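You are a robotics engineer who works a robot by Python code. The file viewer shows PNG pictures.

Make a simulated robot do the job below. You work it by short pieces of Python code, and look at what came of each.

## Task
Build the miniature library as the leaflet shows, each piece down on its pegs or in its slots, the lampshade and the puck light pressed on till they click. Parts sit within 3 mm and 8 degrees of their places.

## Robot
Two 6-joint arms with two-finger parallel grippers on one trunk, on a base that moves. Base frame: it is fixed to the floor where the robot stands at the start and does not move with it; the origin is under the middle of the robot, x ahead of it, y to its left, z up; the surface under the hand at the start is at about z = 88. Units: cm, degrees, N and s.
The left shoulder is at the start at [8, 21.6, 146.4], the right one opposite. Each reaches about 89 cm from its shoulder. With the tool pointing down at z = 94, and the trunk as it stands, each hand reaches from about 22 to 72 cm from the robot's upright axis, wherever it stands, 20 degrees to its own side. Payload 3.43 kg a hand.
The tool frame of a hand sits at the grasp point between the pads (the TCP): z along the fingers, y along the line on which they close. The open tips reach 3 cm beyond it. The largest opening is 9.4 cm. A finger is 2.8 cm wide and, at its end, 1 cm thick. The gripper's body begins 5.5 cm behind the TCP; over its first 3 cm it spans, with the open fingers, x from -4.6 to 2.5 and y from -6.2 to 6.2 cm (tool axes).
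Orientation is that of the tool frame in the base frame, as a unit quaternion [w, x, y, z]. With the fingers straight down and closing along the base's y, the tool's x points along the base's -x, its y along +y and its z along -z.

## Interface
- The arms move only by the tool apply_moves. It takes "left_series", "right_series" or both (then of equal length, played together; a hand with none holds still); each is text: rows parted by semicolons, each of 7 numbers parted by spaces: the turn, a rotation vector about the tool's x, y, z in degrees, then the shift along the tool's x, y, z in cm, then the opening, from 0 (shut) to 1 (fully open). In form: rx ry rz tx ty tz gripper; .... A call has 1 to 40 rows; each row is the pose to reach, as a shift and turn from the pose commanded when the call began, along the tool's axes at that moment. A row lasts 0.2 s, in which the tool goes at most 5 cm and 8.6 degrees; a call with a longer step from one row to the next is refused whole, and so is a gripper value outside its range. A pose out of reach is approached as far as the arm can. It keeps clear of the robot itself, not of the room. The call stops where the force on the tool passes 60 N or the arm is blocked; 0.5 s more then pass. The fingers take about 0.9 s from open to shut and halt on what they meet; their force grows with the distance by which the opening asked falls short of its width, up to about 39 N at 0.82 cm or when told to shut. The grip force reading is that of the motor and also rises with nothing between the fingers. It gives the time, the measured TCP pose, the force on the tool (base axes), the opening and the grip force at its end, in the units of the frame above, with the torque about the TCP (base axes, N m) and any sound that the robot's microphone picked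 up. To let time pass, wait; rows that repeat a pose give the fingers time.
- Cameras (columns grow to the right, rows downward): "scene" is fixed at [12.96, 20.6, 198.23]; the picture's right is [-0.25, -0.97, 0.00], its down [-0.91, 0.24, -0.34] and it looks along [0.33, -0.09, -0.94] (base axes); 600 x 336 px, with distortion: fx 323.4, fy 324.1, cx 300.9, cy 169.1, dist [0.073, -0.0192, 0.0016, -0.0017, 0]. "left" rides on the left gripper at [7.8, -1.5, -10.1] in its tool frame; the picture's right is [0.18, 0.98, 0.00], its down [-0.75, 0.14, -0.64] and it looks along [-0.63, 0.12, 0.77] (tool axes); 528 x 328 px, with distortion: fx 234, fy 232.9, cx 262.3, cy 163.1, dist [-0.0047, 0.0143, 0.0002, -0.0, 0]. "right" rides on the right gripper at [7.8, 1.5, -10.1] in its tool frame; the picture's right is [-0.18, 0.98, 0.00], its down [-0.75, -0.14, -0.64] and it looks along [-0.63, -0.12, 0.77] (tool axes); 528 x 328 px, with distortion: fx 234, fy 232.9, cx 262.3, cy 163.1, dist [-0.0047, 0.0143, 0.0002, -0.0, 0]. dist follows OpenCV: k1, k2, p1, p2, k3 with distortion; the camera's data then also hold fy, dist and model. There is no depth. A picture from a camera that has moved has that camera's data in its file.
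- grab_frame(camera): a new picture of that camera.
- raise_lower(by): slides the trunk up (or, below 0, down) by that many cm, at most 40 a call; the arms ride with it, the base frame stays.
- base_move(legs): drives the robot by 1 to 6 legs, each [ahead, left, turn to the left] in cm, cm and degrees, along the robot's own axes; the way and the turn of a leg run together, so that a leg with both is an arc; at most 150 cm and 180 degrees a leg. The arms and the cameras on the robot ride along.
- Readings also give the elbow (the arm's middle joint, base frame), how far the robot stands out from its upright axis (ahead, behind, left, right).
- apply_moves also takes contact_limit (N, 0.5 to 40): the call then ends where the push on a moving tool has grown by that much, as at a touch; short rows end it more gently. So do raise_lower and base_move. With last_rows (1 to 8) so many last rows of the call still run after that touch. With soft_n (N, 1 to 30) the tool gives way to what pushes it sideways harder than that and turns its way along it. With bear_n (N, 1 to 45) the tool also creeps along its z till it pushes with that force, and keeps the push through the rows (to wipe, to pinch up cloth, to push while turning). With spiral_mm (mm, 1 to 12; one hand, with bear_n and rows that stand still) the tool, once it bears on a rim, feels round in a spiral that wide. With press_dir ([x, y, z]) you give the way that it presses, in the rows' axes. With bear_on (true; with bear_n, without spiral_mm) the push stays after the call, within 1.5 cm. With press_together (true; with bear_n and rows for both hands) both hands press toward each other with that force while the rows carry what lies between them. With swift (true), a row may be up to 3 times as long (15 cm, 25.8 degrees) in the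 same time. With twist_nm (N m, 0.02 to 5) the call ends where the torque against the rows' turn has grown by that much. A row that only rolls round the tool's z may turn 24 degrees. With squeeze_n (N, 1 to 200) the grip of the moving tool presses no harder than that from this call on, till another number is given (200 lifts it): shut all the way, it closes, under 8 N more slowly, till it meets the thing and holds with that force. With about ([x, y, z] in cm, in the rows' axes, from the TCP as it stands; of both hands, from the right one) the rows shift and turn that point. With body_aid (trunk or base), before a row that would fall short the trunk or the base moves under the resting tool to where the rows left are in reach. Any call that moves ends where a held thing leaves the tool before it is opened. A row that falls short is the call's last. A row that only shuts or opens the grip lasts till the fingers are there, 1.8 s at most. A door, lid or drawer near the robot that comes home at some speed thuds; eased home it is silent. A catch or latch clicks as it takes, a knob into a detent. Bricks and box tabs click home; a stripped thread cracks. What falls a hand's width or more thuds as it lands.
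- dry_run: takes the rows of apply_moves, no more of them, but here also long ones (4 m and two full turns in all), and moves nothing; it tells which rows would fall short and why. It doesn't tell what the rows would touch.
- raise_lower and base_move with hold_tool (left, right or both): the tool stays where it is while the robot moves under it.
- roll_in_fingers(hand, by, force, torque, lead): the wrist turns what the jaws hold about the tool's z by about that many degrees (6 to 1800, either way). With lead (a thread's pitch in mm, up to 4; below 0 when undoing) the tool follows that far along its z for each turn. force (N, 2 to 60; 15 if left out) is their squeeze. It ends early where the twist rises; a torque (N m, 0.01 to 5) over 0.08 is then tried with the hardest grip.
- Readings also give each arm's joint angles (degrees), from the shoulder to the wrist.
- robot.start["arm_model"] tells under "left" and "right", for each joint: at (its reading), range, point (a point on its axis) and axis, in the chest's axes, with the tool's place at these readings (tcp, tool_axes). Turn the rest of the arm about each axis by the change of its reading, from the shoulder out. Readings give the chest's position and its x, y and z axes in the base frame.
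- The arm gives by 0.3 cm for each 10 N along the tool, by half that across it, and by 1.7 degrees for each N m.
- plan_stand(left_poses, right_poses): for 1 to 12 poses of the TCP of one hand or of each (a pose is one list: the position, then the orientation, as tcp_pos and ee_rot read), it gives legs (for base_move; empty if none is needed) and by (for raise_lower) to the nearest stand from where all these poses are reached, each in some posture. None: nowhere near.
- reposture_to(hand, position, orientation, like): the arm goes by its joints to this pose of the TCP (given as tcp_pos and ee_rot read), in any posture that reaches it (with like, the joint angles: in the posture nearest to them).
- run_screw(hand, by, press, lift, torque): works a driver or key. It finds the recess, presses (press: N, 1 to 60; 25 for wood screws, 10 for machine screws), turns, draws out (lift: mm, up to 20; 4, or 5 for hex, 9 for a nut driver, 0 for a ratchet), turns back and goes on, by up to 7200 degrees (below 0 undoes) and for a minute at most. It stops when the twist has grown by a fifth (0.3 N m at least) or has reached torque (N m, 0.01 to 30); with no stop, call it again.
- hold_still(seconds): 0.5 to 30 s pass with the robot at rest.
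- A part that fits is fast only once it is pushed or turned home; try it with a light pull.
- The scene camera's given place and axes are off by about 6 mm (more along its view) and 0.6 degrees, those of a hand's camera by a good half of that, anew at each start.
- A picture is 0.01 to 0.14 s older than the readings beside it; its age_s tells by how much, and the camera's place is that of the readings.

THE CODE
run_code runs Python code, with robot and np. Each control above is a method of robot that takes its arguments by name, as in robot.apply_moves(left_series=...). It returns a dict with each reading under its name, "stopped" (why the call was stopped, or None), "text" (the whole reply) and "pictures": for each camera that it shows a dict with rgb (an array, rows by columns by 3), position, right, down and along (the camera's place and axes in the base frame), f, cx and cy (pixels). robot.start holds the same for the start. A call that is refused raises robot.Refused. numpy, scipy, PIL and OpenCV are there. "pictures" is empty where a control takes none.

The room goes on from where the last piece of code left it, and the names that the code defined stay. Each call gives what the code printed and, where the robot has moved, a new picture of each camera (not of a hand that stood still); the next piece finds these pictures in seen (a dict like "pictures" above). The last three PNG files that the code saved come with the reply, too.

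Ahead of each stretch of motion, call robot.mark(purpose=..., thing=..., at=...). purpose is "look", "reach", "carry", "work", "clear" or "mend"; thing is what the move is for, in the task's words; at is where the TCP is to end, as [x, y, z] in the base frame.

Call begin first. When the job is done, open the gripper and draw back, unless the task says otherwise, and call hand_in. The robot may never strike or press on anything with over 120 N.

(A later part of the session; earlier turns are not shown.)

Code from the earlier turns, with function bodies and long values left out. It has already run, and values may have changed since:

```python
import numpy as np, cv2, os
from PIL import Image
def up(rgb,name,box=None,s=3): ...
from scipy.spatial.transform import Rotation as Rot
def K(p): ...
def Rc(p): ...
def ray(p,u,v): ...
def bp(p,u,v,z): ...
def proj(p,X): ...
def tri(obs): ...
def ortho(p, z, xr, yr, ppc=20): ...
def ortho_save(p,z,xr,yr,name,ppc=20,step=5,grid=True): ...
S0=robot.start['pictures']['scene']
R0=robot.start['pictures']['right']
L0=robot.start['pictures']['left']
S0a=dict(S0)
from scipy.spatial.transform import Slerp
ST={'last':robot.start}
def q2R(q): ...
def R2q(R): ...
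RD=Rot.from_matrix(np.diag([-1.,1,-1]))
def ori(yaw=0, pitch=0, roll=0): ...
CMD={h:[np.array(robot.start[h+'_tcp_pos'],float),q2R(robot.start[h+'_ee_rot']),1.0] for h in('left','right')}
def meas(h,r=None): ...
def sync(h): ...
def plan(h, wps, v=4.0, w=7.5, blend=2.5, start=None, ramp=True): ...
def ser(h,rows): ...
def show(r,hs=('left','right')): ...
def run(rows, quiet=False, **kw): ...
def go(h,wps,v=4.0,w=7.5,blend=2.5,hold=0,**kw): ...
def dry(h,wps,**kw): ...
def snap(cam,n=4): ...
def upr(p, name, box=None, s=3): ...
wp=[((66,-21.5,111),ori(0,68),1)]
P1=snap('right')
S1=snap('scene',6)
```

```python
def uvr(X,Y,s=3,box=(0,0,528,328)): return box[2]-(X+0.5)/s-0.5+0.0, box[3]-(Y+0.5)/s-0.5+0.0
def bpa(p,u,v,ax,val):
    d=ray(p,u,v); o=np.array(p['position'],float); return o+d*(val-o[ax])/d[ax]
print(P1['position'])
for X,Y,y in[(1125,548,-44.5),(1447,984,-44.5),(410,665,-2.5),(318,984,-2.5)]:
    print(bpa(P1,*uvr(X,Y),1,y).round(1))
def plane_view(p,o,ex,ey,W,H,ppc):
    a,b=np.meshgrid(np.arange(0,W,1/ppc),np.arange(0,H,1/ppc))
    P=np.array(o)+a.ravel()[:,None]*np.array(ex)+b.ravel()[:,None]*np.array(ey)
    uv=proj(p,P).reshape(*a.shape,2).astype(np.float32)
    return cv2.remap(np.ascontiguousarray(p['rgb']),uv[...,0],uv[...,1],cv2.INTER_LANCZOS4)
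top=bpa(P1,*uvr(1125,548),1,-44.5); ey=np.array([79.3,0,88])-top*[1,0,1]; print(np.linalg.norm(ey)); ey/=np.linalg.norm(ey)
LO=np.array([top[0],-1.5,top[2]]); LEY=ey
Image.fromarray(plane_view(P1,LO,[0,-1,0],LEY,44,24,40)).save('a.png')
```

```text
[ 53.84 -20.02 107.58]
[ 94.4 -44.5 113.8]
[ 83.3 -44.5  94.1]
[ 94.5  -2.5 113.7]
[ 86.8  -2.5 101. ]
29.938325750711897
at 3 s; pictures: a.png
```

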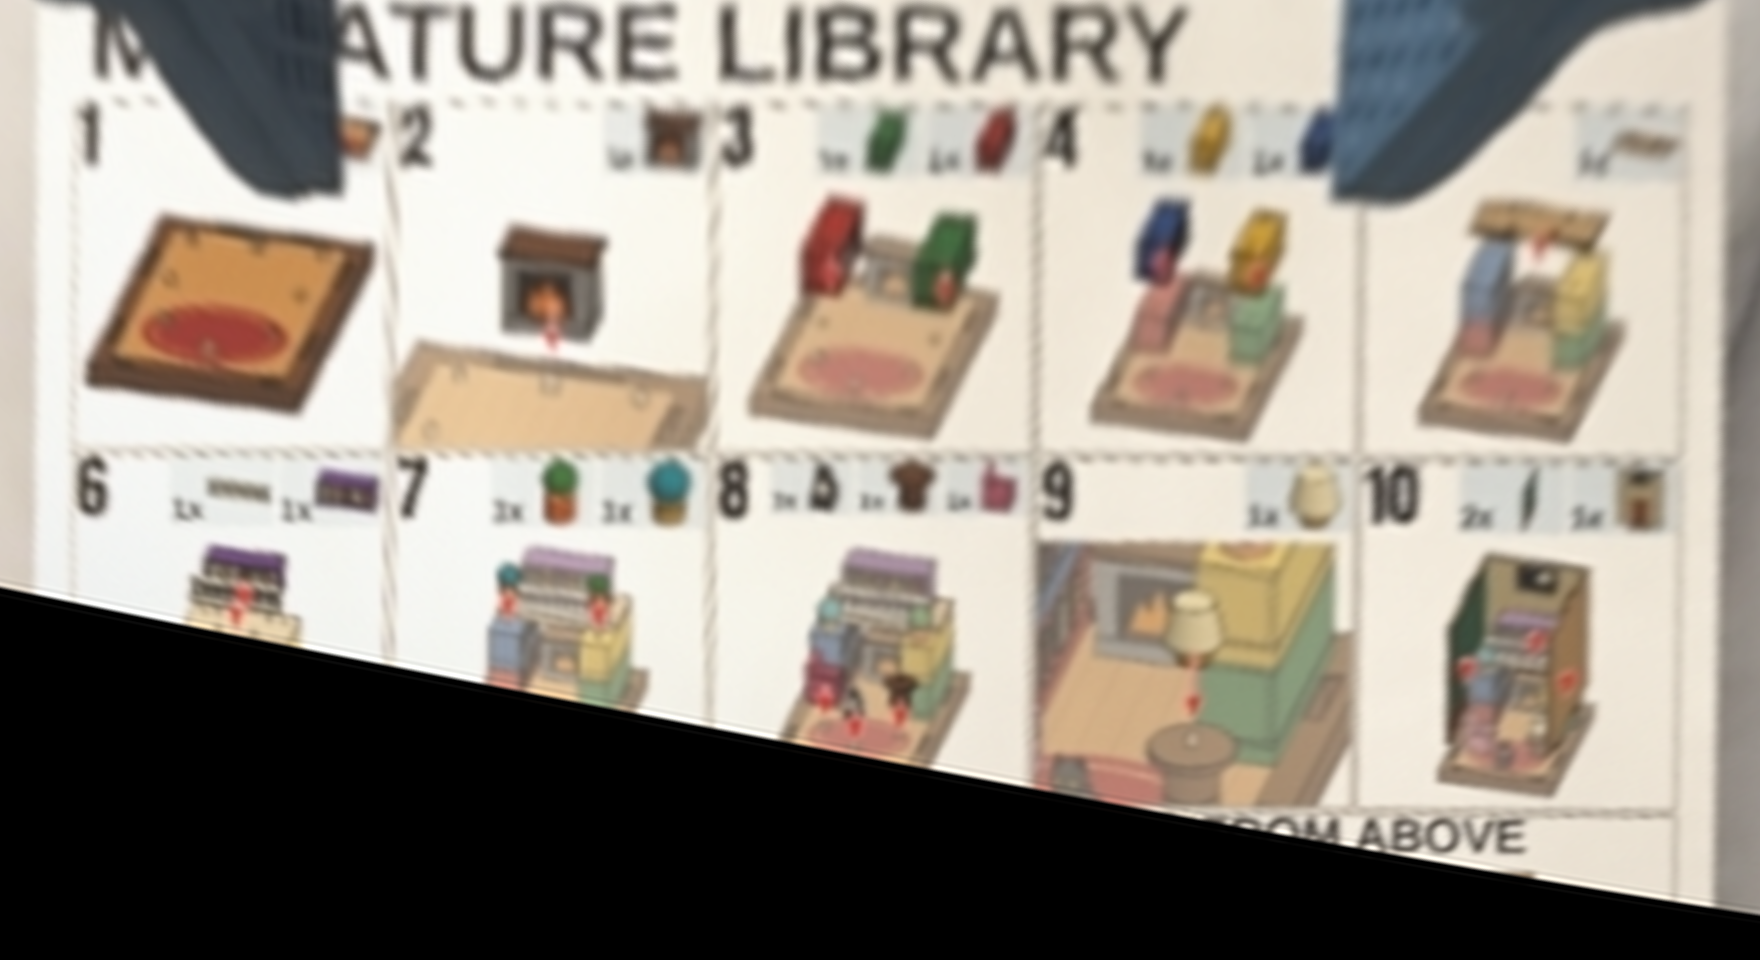

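```python
CAMT={}
for h,p in(('right',R0),('left',L0)):
    t,R=meas(h,robot.start); CAMT[h]=(R.inv().apply(p['position']-t),R.inv().as_matrix()@Rc(p)); print(h,CAMT[h][0].round(2))
def campose(h,t,R):
    p=dict(R0 if h=='right' else L0); M=R.as_matrix()@CAMT[h][1]
    p['position']=np.array(t)+R.apply(CAMT[h][0]); p['right'],p['down'],p['along']=M.T; return p
t=np.array([79.8,-23.5,101.6]);R=ori(0,39)
c=campose('right',t,R)
for a,b in[(22,11.5),(22,16.5),(22,20),(22,28),(5,24),(13,24),(25,24),(37,24),(14,16),(6,16)]:
    print(a,b,proj(c,LO+a*np.array([0,-1,0])+b*LEY).round(0))
n=np.array([-0.863,0,0.504])
for q in[(1.4,0,3),(-1.4,0,3),(-4.6,0,-5.5)]: print(n@(t+R.apply(q)-[79.3,0,88]))
wp=[(t,R,1)]
dry('right',wp)
```

```text
right [  7.96   1.41 -10.04]
left [ 7.8  -1.43 -9.89]
22 11.5 [[280. 203.]]
22 16.5 [[271. 150.]]
22 20 [[264. 108.]]
22 28 [[244. -11.]]
5 24 [[522.  -4.]]
13 24 [[384.  27.]]
25 24 [[215.  61.]]
37 24 [[71. 89.]]
14 16 [[371. 142.]]
6 16 [[483. 126.]]
4.113444096556574
3.12364553114148
9.93812019809484
every row is in reach
at 3 s; pictures: scene
```

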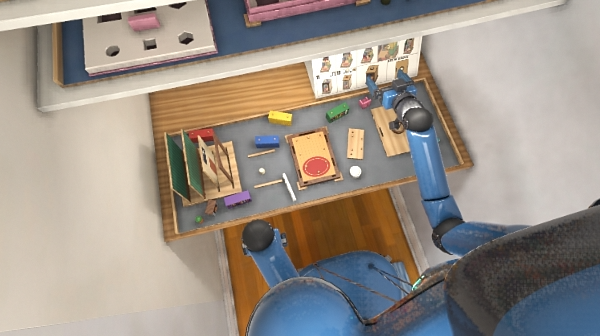

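```python
robot.mark(purpose='look',thing='leaflet',at=list(t))
go('right',wp,v=3.5)
P2=snap('right',6); upr(P2,'a.png')
Image.fromarray(plane_view(P2,LO+10*LEY,[0,-1,0],LEY,44,20,42)).save('b.png')
```

```text
right tcp [ 79.7  -23.57 101.43] z [ 0.629  0.001 -0.777] yaw 0.2 F [-0.7, 0.0, -0.8] T [0.0, 0.01, -0.02] w 9.37 gf 0.0 J [2.0, 42.6, 0.0, 45.5, 1.6, -49.2, -2.9]
t 4.8 chest [-0.02, -0.01, 146.38] stopped: None ["right joints allow a turn about the tool's z of: [170.0, -170.0]"]
at 5 s; pictures: scene, right, a.png, b.png
```

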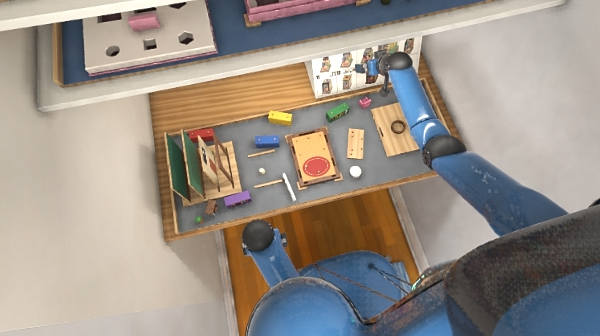

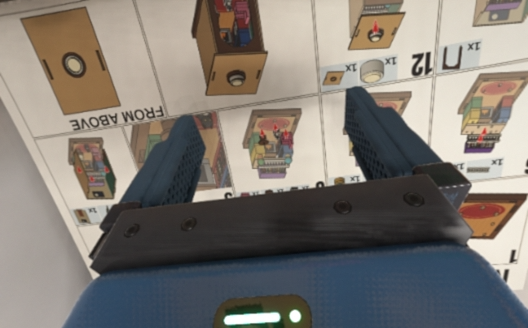

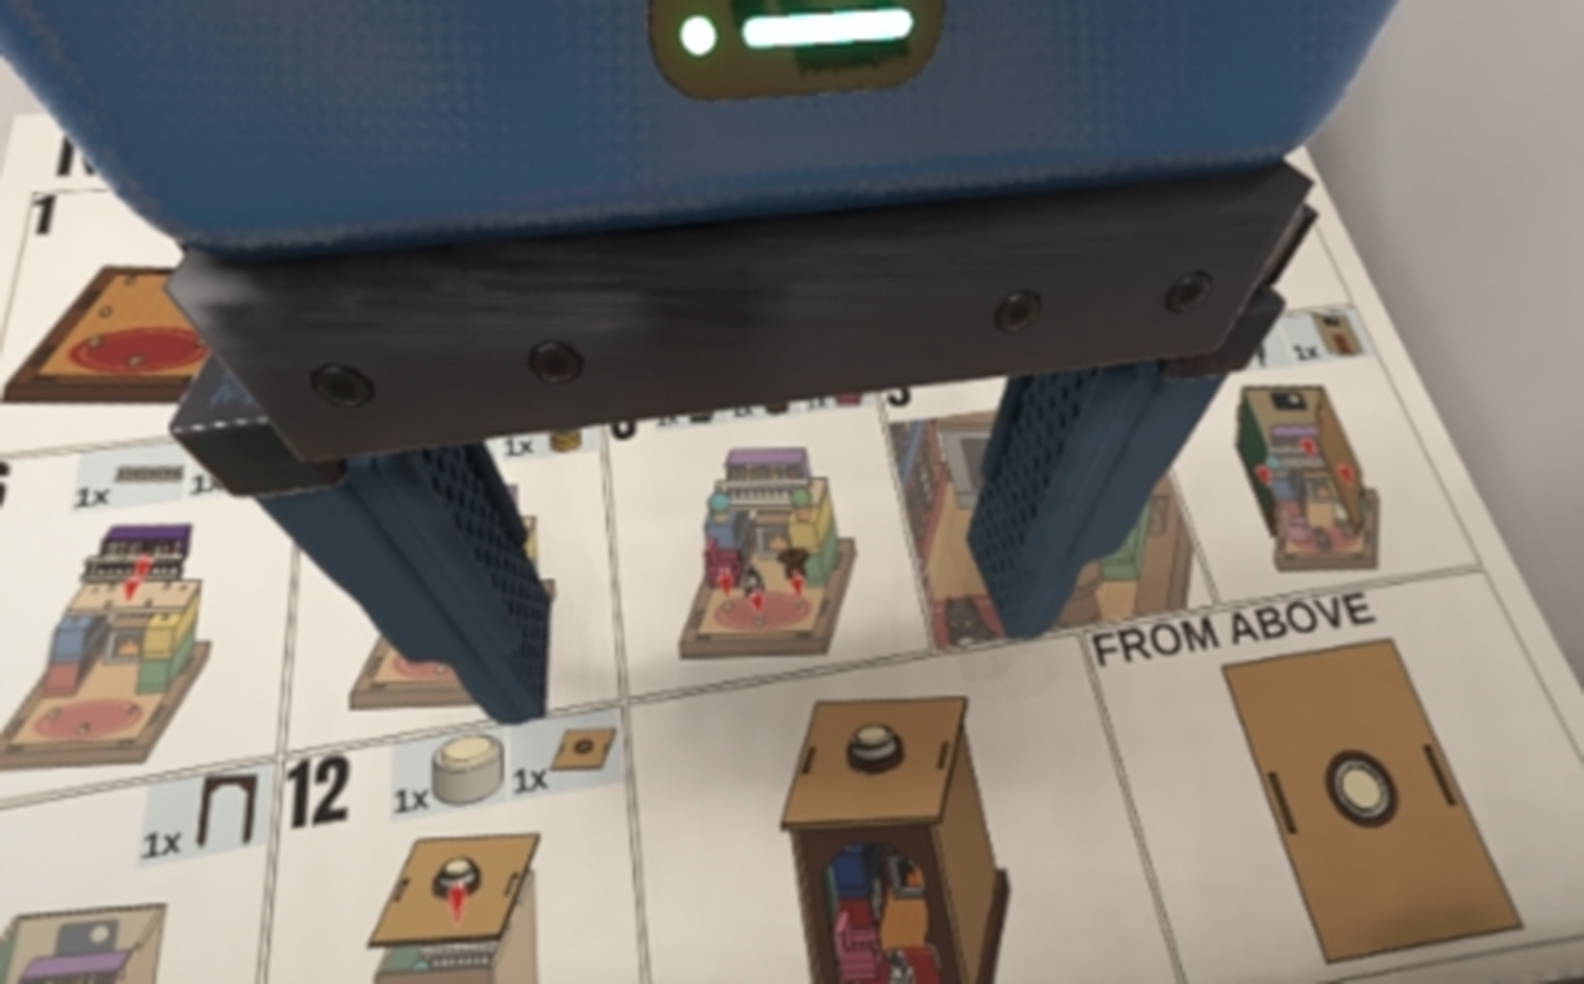

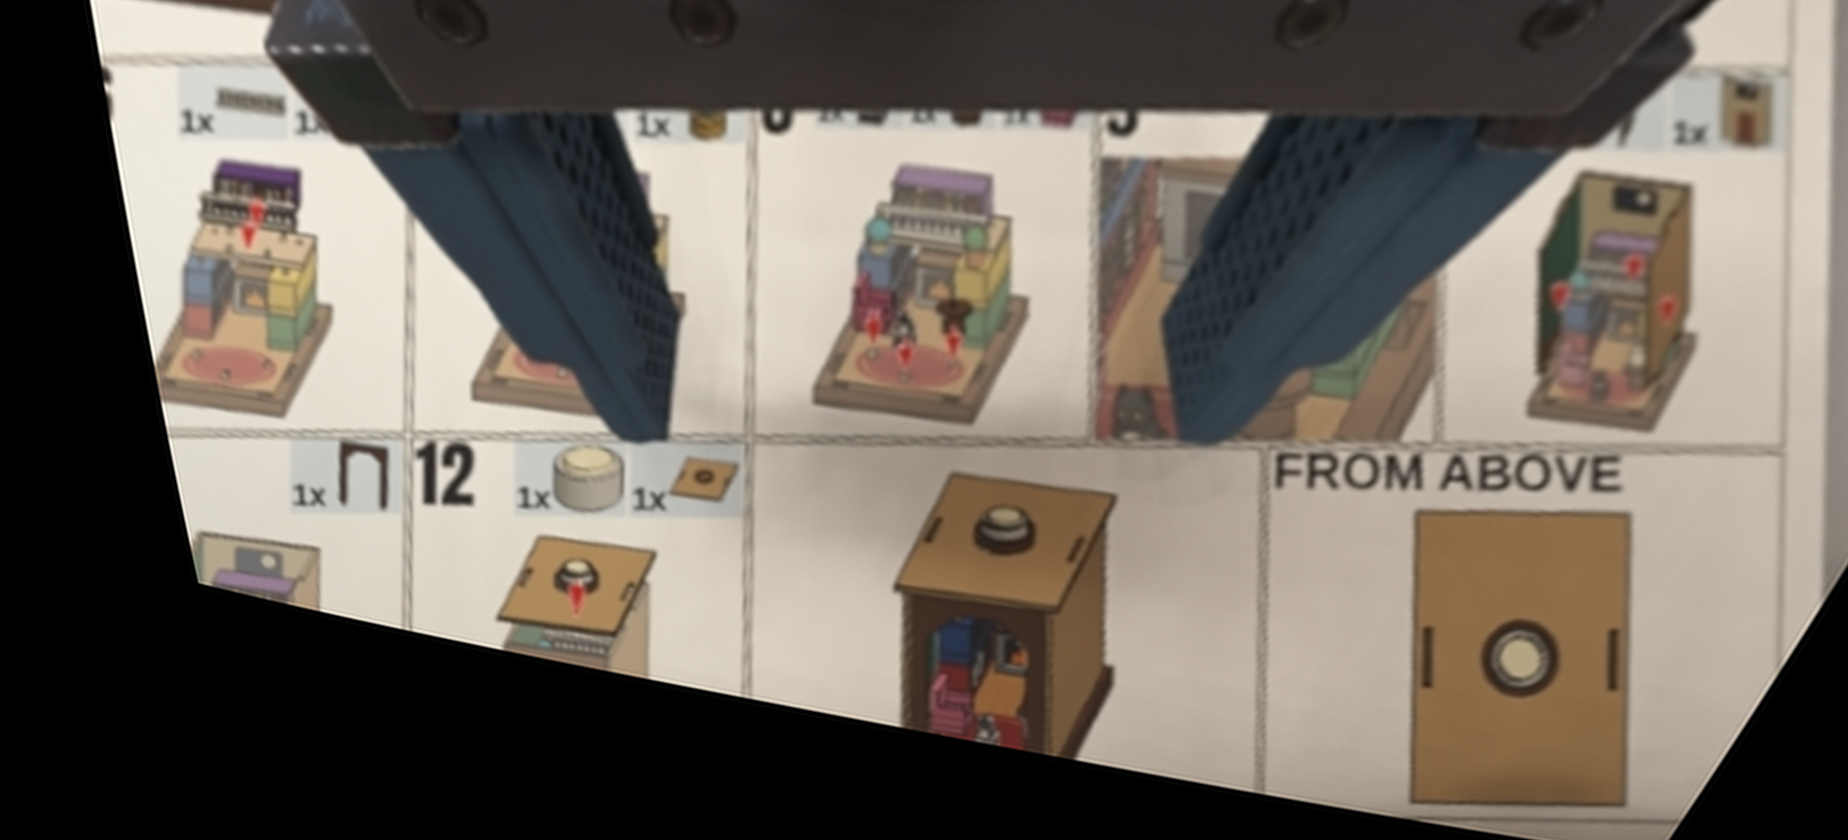

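```python
P2=snap('right',16)
def leaf(p,a0,b0,W,H,ppc,gam=0.7):
    im=plane_view(p,LO+b0*LEY+a0*np.array([0,-1,0]),[0,-1,0],LEY,W,H,ppc)
    im=(255*(im/255.)**gam); bl=cv2.GaussianBlur(im,(0,0),ppc/14); return np.clip(im+0.8*(im-bl),0,255).astype(np.uint8)
Image.fromarray(np.hstack([leaf(P2,19,13.5,9.5,7.5,110),leaf(P2,21,22,6,7.5,110)])).save('a.png')
Image.fromarray(np.hstack([leaf(P2,3.5,12,5,8.5,110),leaf(P2,36,12,5.5,8.5,110),leaf(P1,18.5,11,7.5,8.5,110)])).save('b.png')
Image.fromarray(leaf(P1,9,2,33,10,56)).save('c.png')
```

```text
at 5 s; pictures: a.png, b.png, c.png
```

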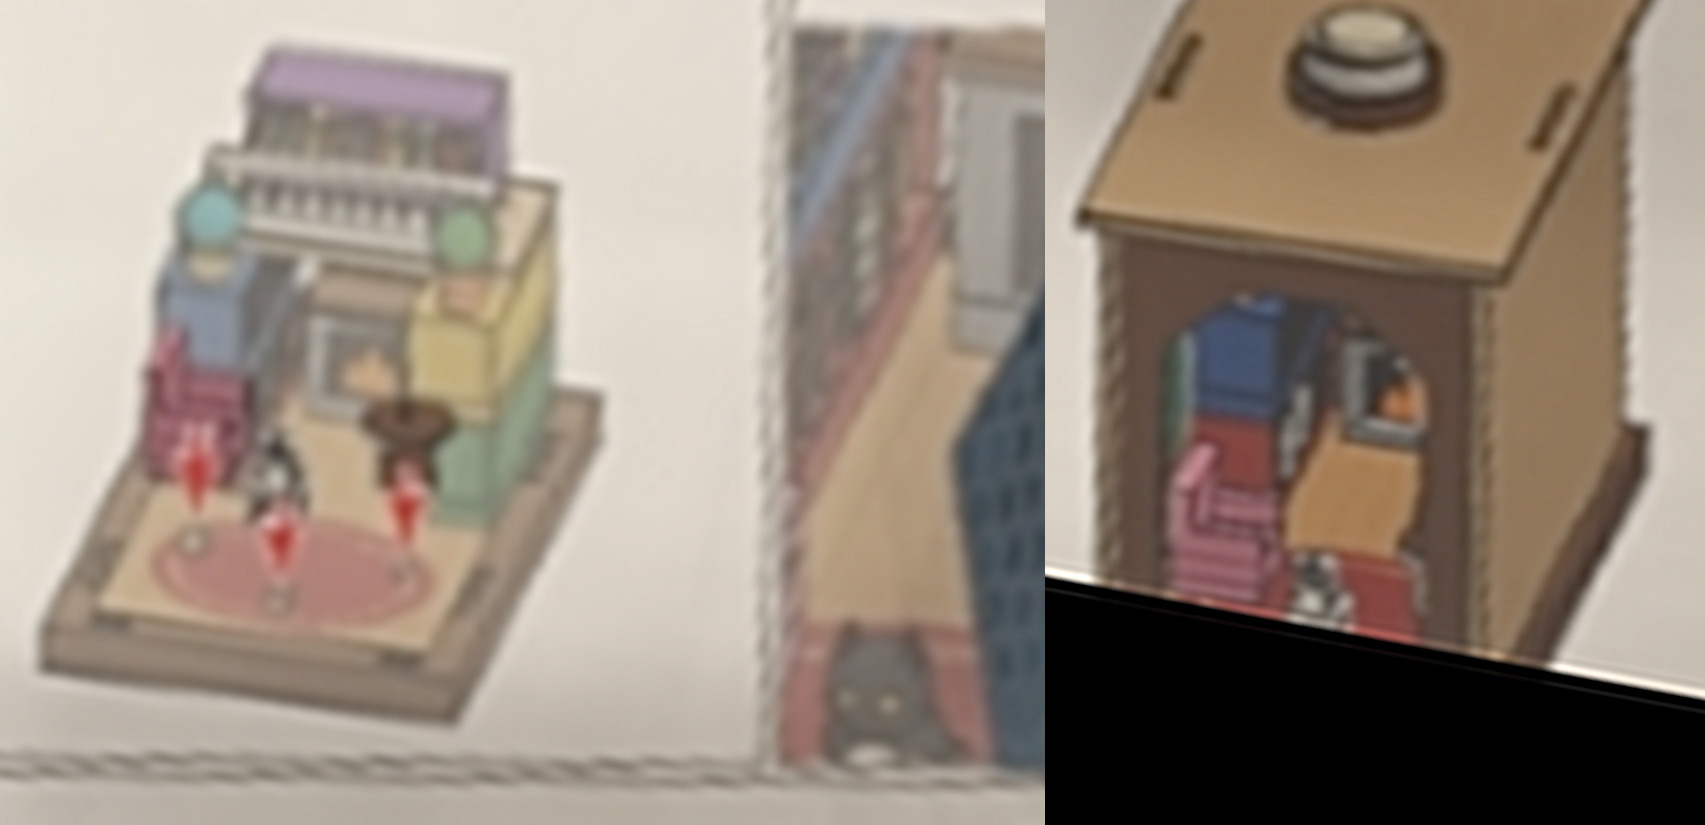

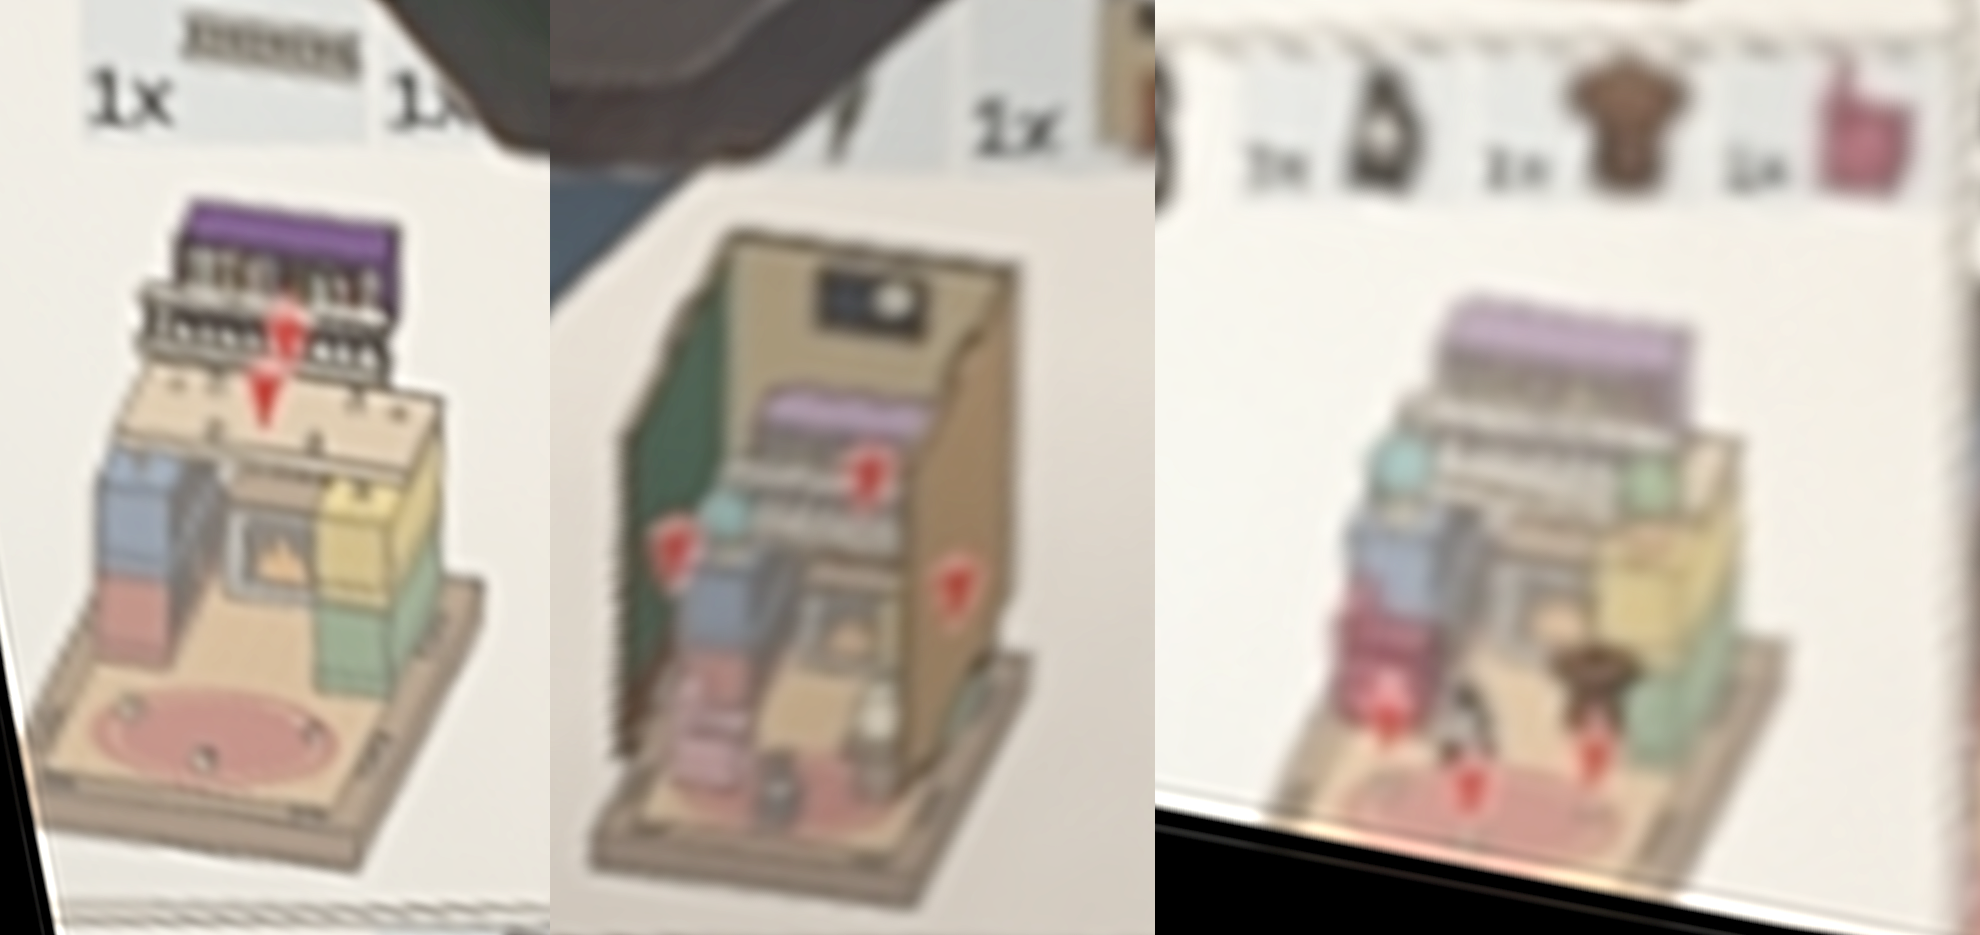

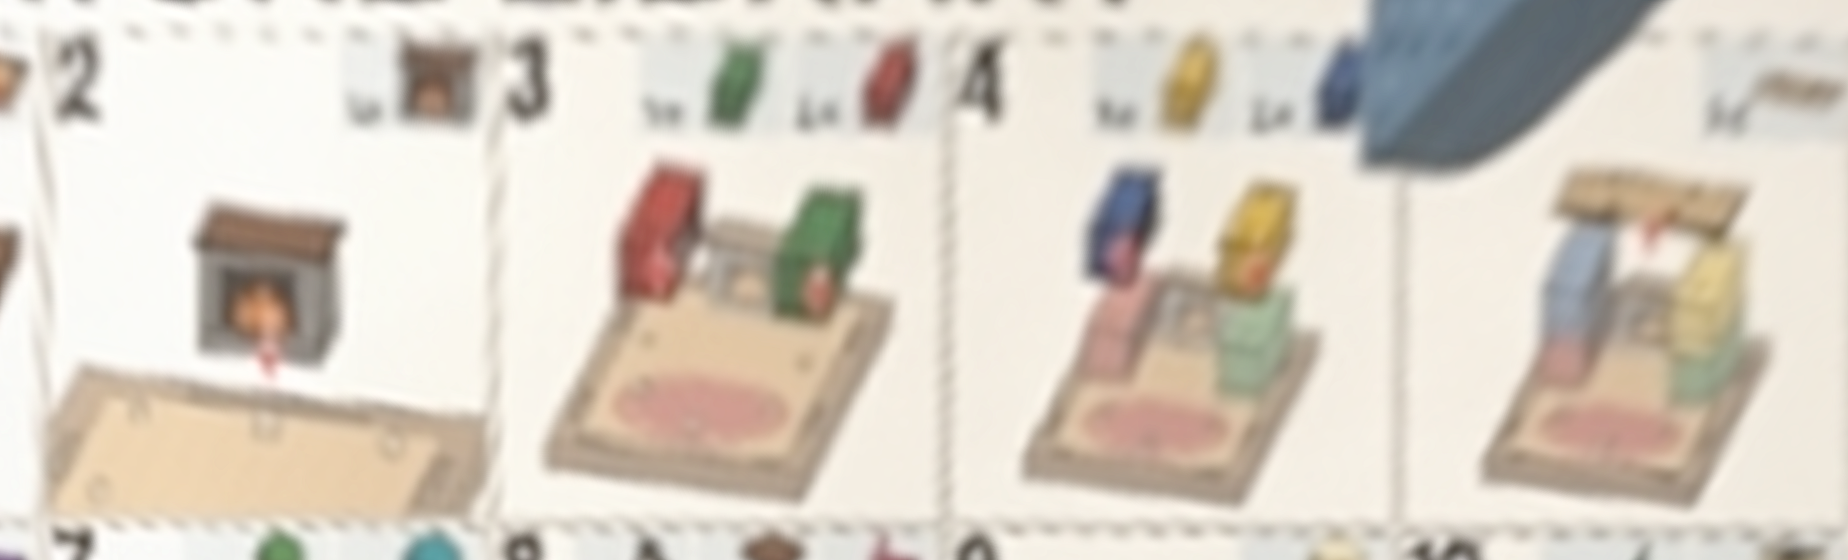

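```python
import time
print('rack',bp(L0,110,60,0).round(1),bp(L0,283,95,0).round(1),'base front',bp(S0,365,252,25).round(1))
def pose7(p,R): return [float(x) for x in p]+[float(x) for x in R2q(R)]
r=robot.plan_stand(left_poses=[pose7((73,41.5,92.5),ori(90)),pose7((73,13.5,92.5),ori(-116)),pose7((45,43,93),ori(-22,15)),pose7((62,5,104),ori(0))],right_poses=[pose7((73.5,-37.5,92),ori(0)),pose7((70.5,-8,92.5),ori(106)),pose7((45,-37.5,92),ori(0))])
print(r['text'])
S2=snap('scene',10)
ortho_save(S2,88,(38,80),(12,58),'a.png',ppc=28)
up(S2['rgb'],'b.png',(340,40,440,130),12)
```

```text
rack [ 63.6 -35.    0. ] [65.2 44.8  0. ] base front [ 21.9 -16.1  25. ]
legs: None
by: None
at 5 s; pictures: scene, a.png, b.png
```

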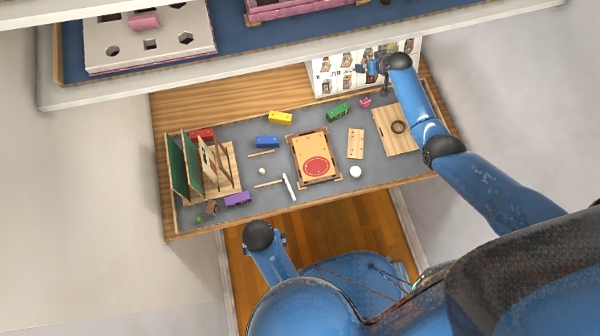

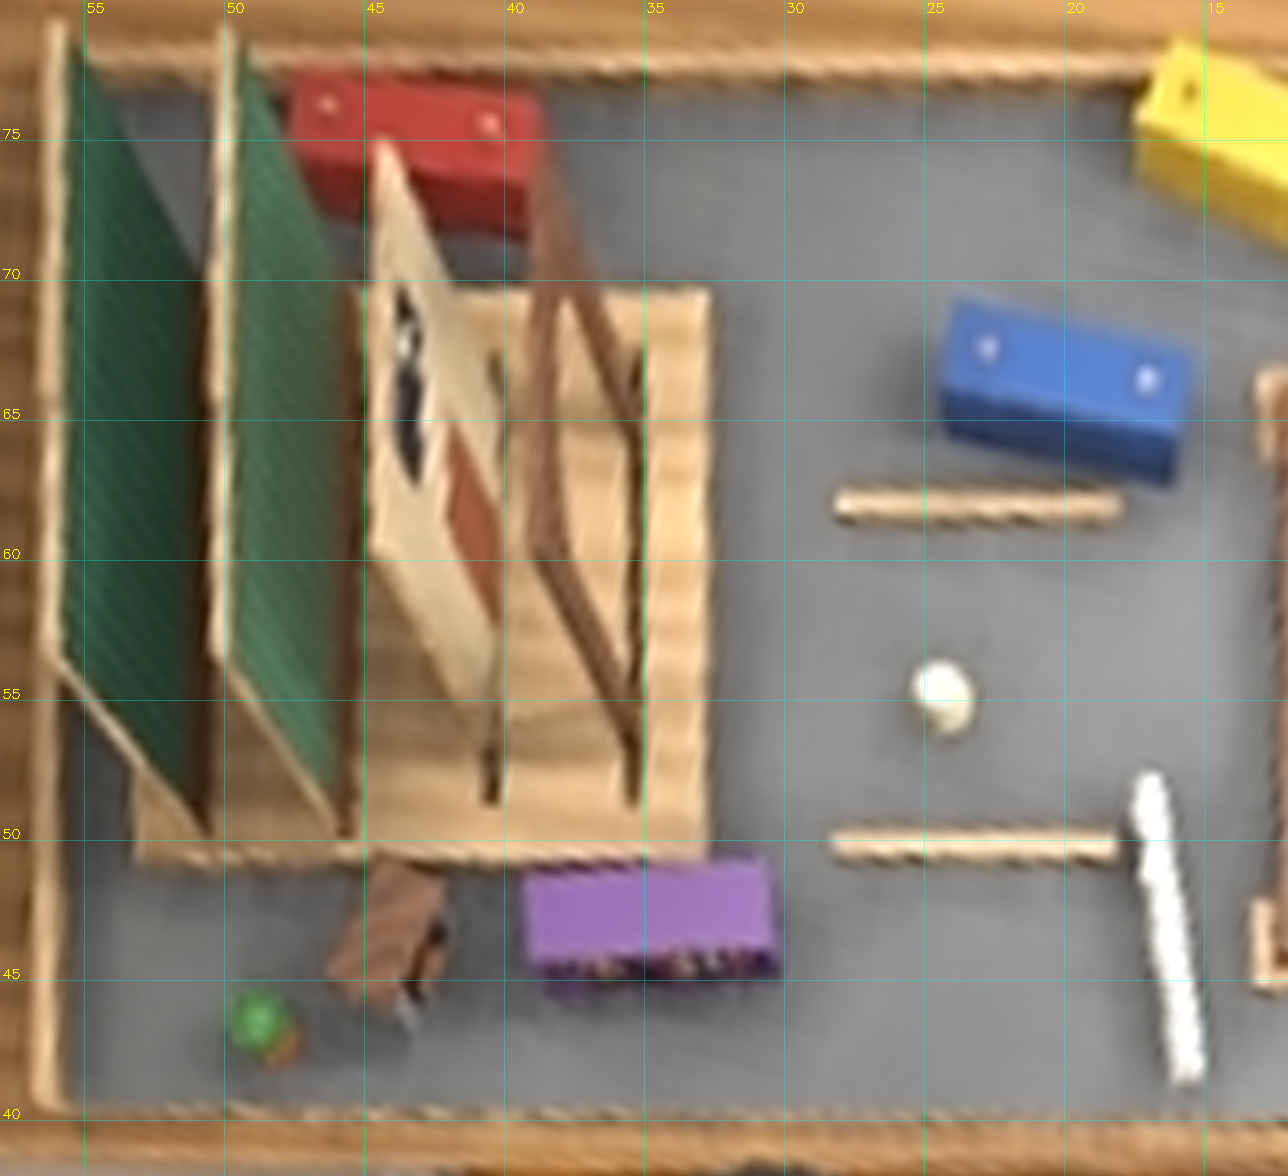

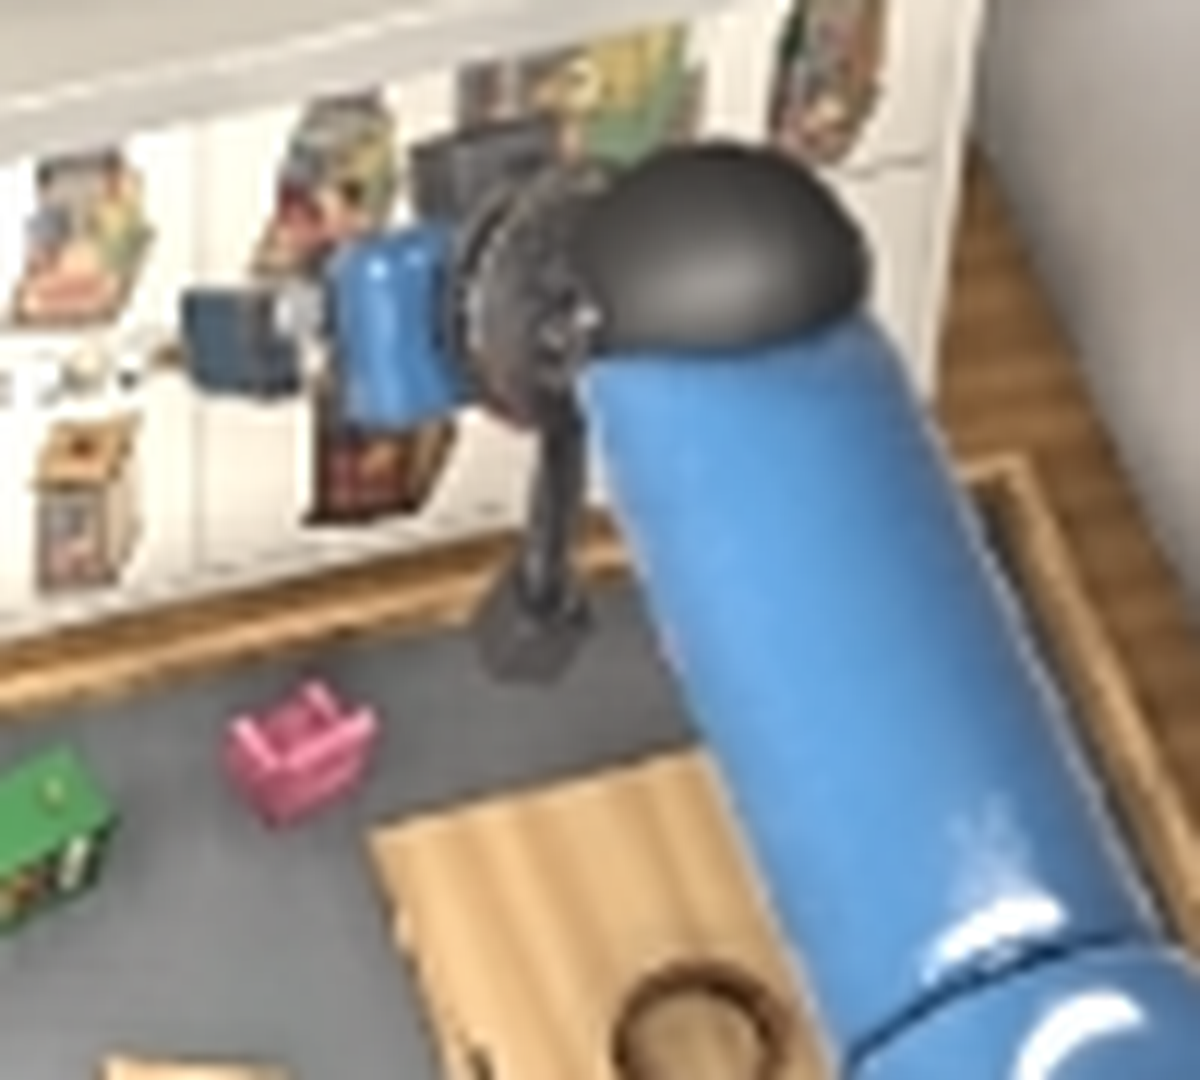

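```python
from scipy.optimize import least_squares
AM=robot.start['arm_model']
def fk(h,q,chest):
    m=AM[h]; R=Rot.identity(); t=np.zeros(3); pts=[]
    for i in range(7):
        pt=np.array(m['point'][i]); pts.append(R.apply(pt)+t+chest)
        Ri=Rot.from_rotvec(np.array(m['axis'][i])*np.radians(q[i]-m['at'][i]))
        t=t+R.apply(pt-Ri.apply(pt)); R=R*Ri
    return R.apply(m['tcp'])+t+chest,R*Rot.from_matrix(np.array(m['tool_axes']).T),pts
def ik(h,p,R,chest=None,q0=None):
    chest=np.array(ST['last']['chest position'] if chest is None else chest,float)
    q0=np.array(AM[h]['at'] if q0 is None else q0,float); idx=[0,1,3,4,5,6]
    lo=np.array(AM[h]['range'])[idx,0];hi=np.array(AM[h]['range'])[idx,1]
    def f(x):
        q=np.zeros(7);q[idx]=x; a,B,_=fk(h,q,chest); return np.r_[a-p,(R.inv()*B).as_rotvec(degrees=True)*0.3]
    s=least_squares(f,np.clip(q0[idx],lo+.1,hi-.1),bounds=(lo,hi)); q=np.zeros(7);q[idx]=s.x
    return q.round(0),round(float(np.linalg.norm(s.fun)),2),fk(h,q,chest)[2][3].round(0)
for ch in([11,0,146.4],[12,0,146.4]):
  print(ch)
  for h,p,R in[('left',(73,41,92.5),ori(85)),('left',(73,13.5,92.5),ori(-116)),('left',(45,43,93),ori(-22,15)),('left',(62,5,104),ori(0)),('left',(46,34,100),ori(90)),('left',(42,41,104),ori(-22,15)),('right',(73.5,-37.5,92),ori(0)),('right',(70.5,-8,92.5),ori(106)),('right',(45,-37.5,98),ori(0)),('right',(57,9,106),ori(0))]:
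    print(h,p,ik(h,np.array(p,float),R,ch))
```

```text
[11, 0, 146.4]
left (73, 41, 92.5) (array([ 20.,  41.,   0.,  40.,   0., -81.,  65.]), 0.0, array([ 44.,  31., 122.]))
left (73, 13.5, 92.5) (array([  -8.,   33.,    0.,   54.,    0.,  -87., -108.]), 0.0, array([ 42.,  18., 118.]))
left (45, 43, 93) (array([ 48.,  -6.,   0., 108.,  14., -96., -68.]), 0.0, array([ 19.,  21., 110.]))
left (62, 5, 104) (array([ -21.,   20.,    0.,   97.,    0., -115.,   21.]), 0.46, array([ 34.,  16., 114.]))
left (46, 34, 100) (array([  25.,   -7.,    0.,  123.,   -0., -115.,   65.]), 0.21, array([ 18.,  21., 110.]))
left (42, 41, 104) (array([  50.,   -8.,    0.,  130.,   16., -115.,  -64.]), 0.37, array([ 18.,  21., 110.]))
right (73.5, -37.5, 92) (array([ 16.,  40.,   0.,  42.,  -0., -82., -16.]), 0.0, array([ 44., -29., 121.]))
right (70.5, -8, 92.5) (array([-15.,  30.,   0.,  59.,   0., -89., -91.]), 0.0, array([ 40., -16., 117.]))
right (45, -37.5, 98) (array([  31.,   -6.,    0.,  118.,   -0., -112.,  -31.]), 0.0, array([ 19., -21., 110.]))
right (57, 9, 106) (array([ -39.,   24.,    0.,   93.,    0., -115.,   39.]), 0.77, array([ 33., -10., 115.]))
[12, 0, 146.4]
left (73, 41, 92.5) (array([ 20.,  38.,   0.,  45.,   0., -84.,  65.]), 0.0, array([ 44.,  30., 120.]))
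left (73, 13.5, 92.5) (array([  -9.,   31.,    0.,   58.,    0.,  -89., -107.]), 0.0, array([ 42.,  18., 117.]))
left (45, 43, 93) (array([ 49.,  -7.,   0., 109.,  14., -97., -69.]), 0.0, array([ 19.,  21., 110.]))
left (62, 5, 104) (array([ -22.,   18.,    0.,   99.,    0., -115.,   22.]), 0.69, array([ 34.,  16., 113.]))
left (46, 34, 100) (array([  26.,   -8.,    0.,  124.,   -0., -115.,   64.]), 0.2, array([ 19.,  21., 110.]))
left (42, 41, 104) (array([  51.,   -9.,    0.,  131.,   16., -115.,  -66.]), 0.45, array([ 19.,  20., 110.]))
right (73.5, -37.5, 92) (array([ 17.,  37.,   0.,  47.,  -0., -84., -17.]), 0.0, array([ 44., -29., 120.]))
right (70.5, -8, 92.5) (array([-15.,  28.,   0.,  62.,   0., -91., -91.]), 0.0, array([ 40., -16., 116.]))
right (45, -37.5, 98) (array([  32.,   -8.,    0.,  120.,   -0., -112.,  -32.]), 0.0, array([ 19., -21., 110.]))
right (57, 9, 106) (array([ -40.,   23.,    0.,   95.,    0., -115.,   40.]), 1.0, array([ 33., -10., 114.]))
at 5 s; pictures: none, as the robot has not moved
```

```python
robot.mark(purpose='reach',thing='fireplace and green bookcase',at=[41.5,41,103])
rr=plan('right',[((60,-16,103),ori(106),1)]); ll=plan('left',[((31.5,41,103),ori(-22,15),1)],v=1.3,w=2.3)
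print(len(rr),len(ll))
run({'right':rr,'left':ll})
R3=snap('right');L3=snap('left')
r=robot.base_move(legs=[[10,0,0]]); ST['last']=r; show(r); print(r['robot x, y, heading'],r['chest axes'])
R4=snap('right');L4=snap('left')
upr(R4,'a.png');upr(L4,'b.png')
```

```text
17 14
right tcp [ 74.29 -21.32 101.95] z [ 0.492  0.137 -0.86 ] yaw 28.6 F [0.1, -0.8, -0.9] T [-0.01, 0.01, 0.0] w 9.37 gf 0.0 J [2.7, 36.0, 0.0, 61.4, 9.9, -68.3, -34.6]
left tcp [ 28.62  30.98 100.85] z [ 0.059 -0.017 -0.998] yaw -5.6 F [0.2, -0.5, 0.8] T [-0.05, 0.0, 0.02] w 9.41 gf 0.1 J [26.9, -19.6, 0.0, 135.0, 2.7, -112.8, -31.4]
t 6.2 chest [-0.04, -0.01, 146.38] stopped: None ["left hand out of reach, approached as far as the arm can: row 5 (row 5: the arm would meet the robot's body; short by 1.2 cm and 2.0 degrees)", "left joints allow a turn about the tool's z of: [140.0, -200.0]", "right joints allow a turn about the tool's z of: [200.0, -130.0]"]
left tcp [ 37.85  31.23 100.72] z [ 0.075 -0.02  -0.997] yaw -5.4 F [-0.1, 0.5, -0.1] T [0.0, 0.01, 0.03] w 9.41 gf 0.0 J [27.2, -19.8, 0.0, 135.1, 3.0, -112.2, -31.6]
right tcp [ 83.42 -21.15 103.26] z [ 0.521  0.106 -0.847] yaw 27.0 F [-21.4, 0.7, 19.0] T [-0.69, -0.69, -0.73] w 9.33 gf 0.0 J [2.2, 34.3, 0.0, 65.4, 7.8, -68.8, -32.6]
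t 11.5 chest [9.12, 0.15, 146.4] stopped: None []
[10.08, -0.44, 0.1] [[1.0, 0.0028, 0.006], [-0.0028, 1.0, -0.0011], [-0.006, 0.0011, 1.0]]
at 12 s; pictures: scene, right, left, a.png, b.png
```

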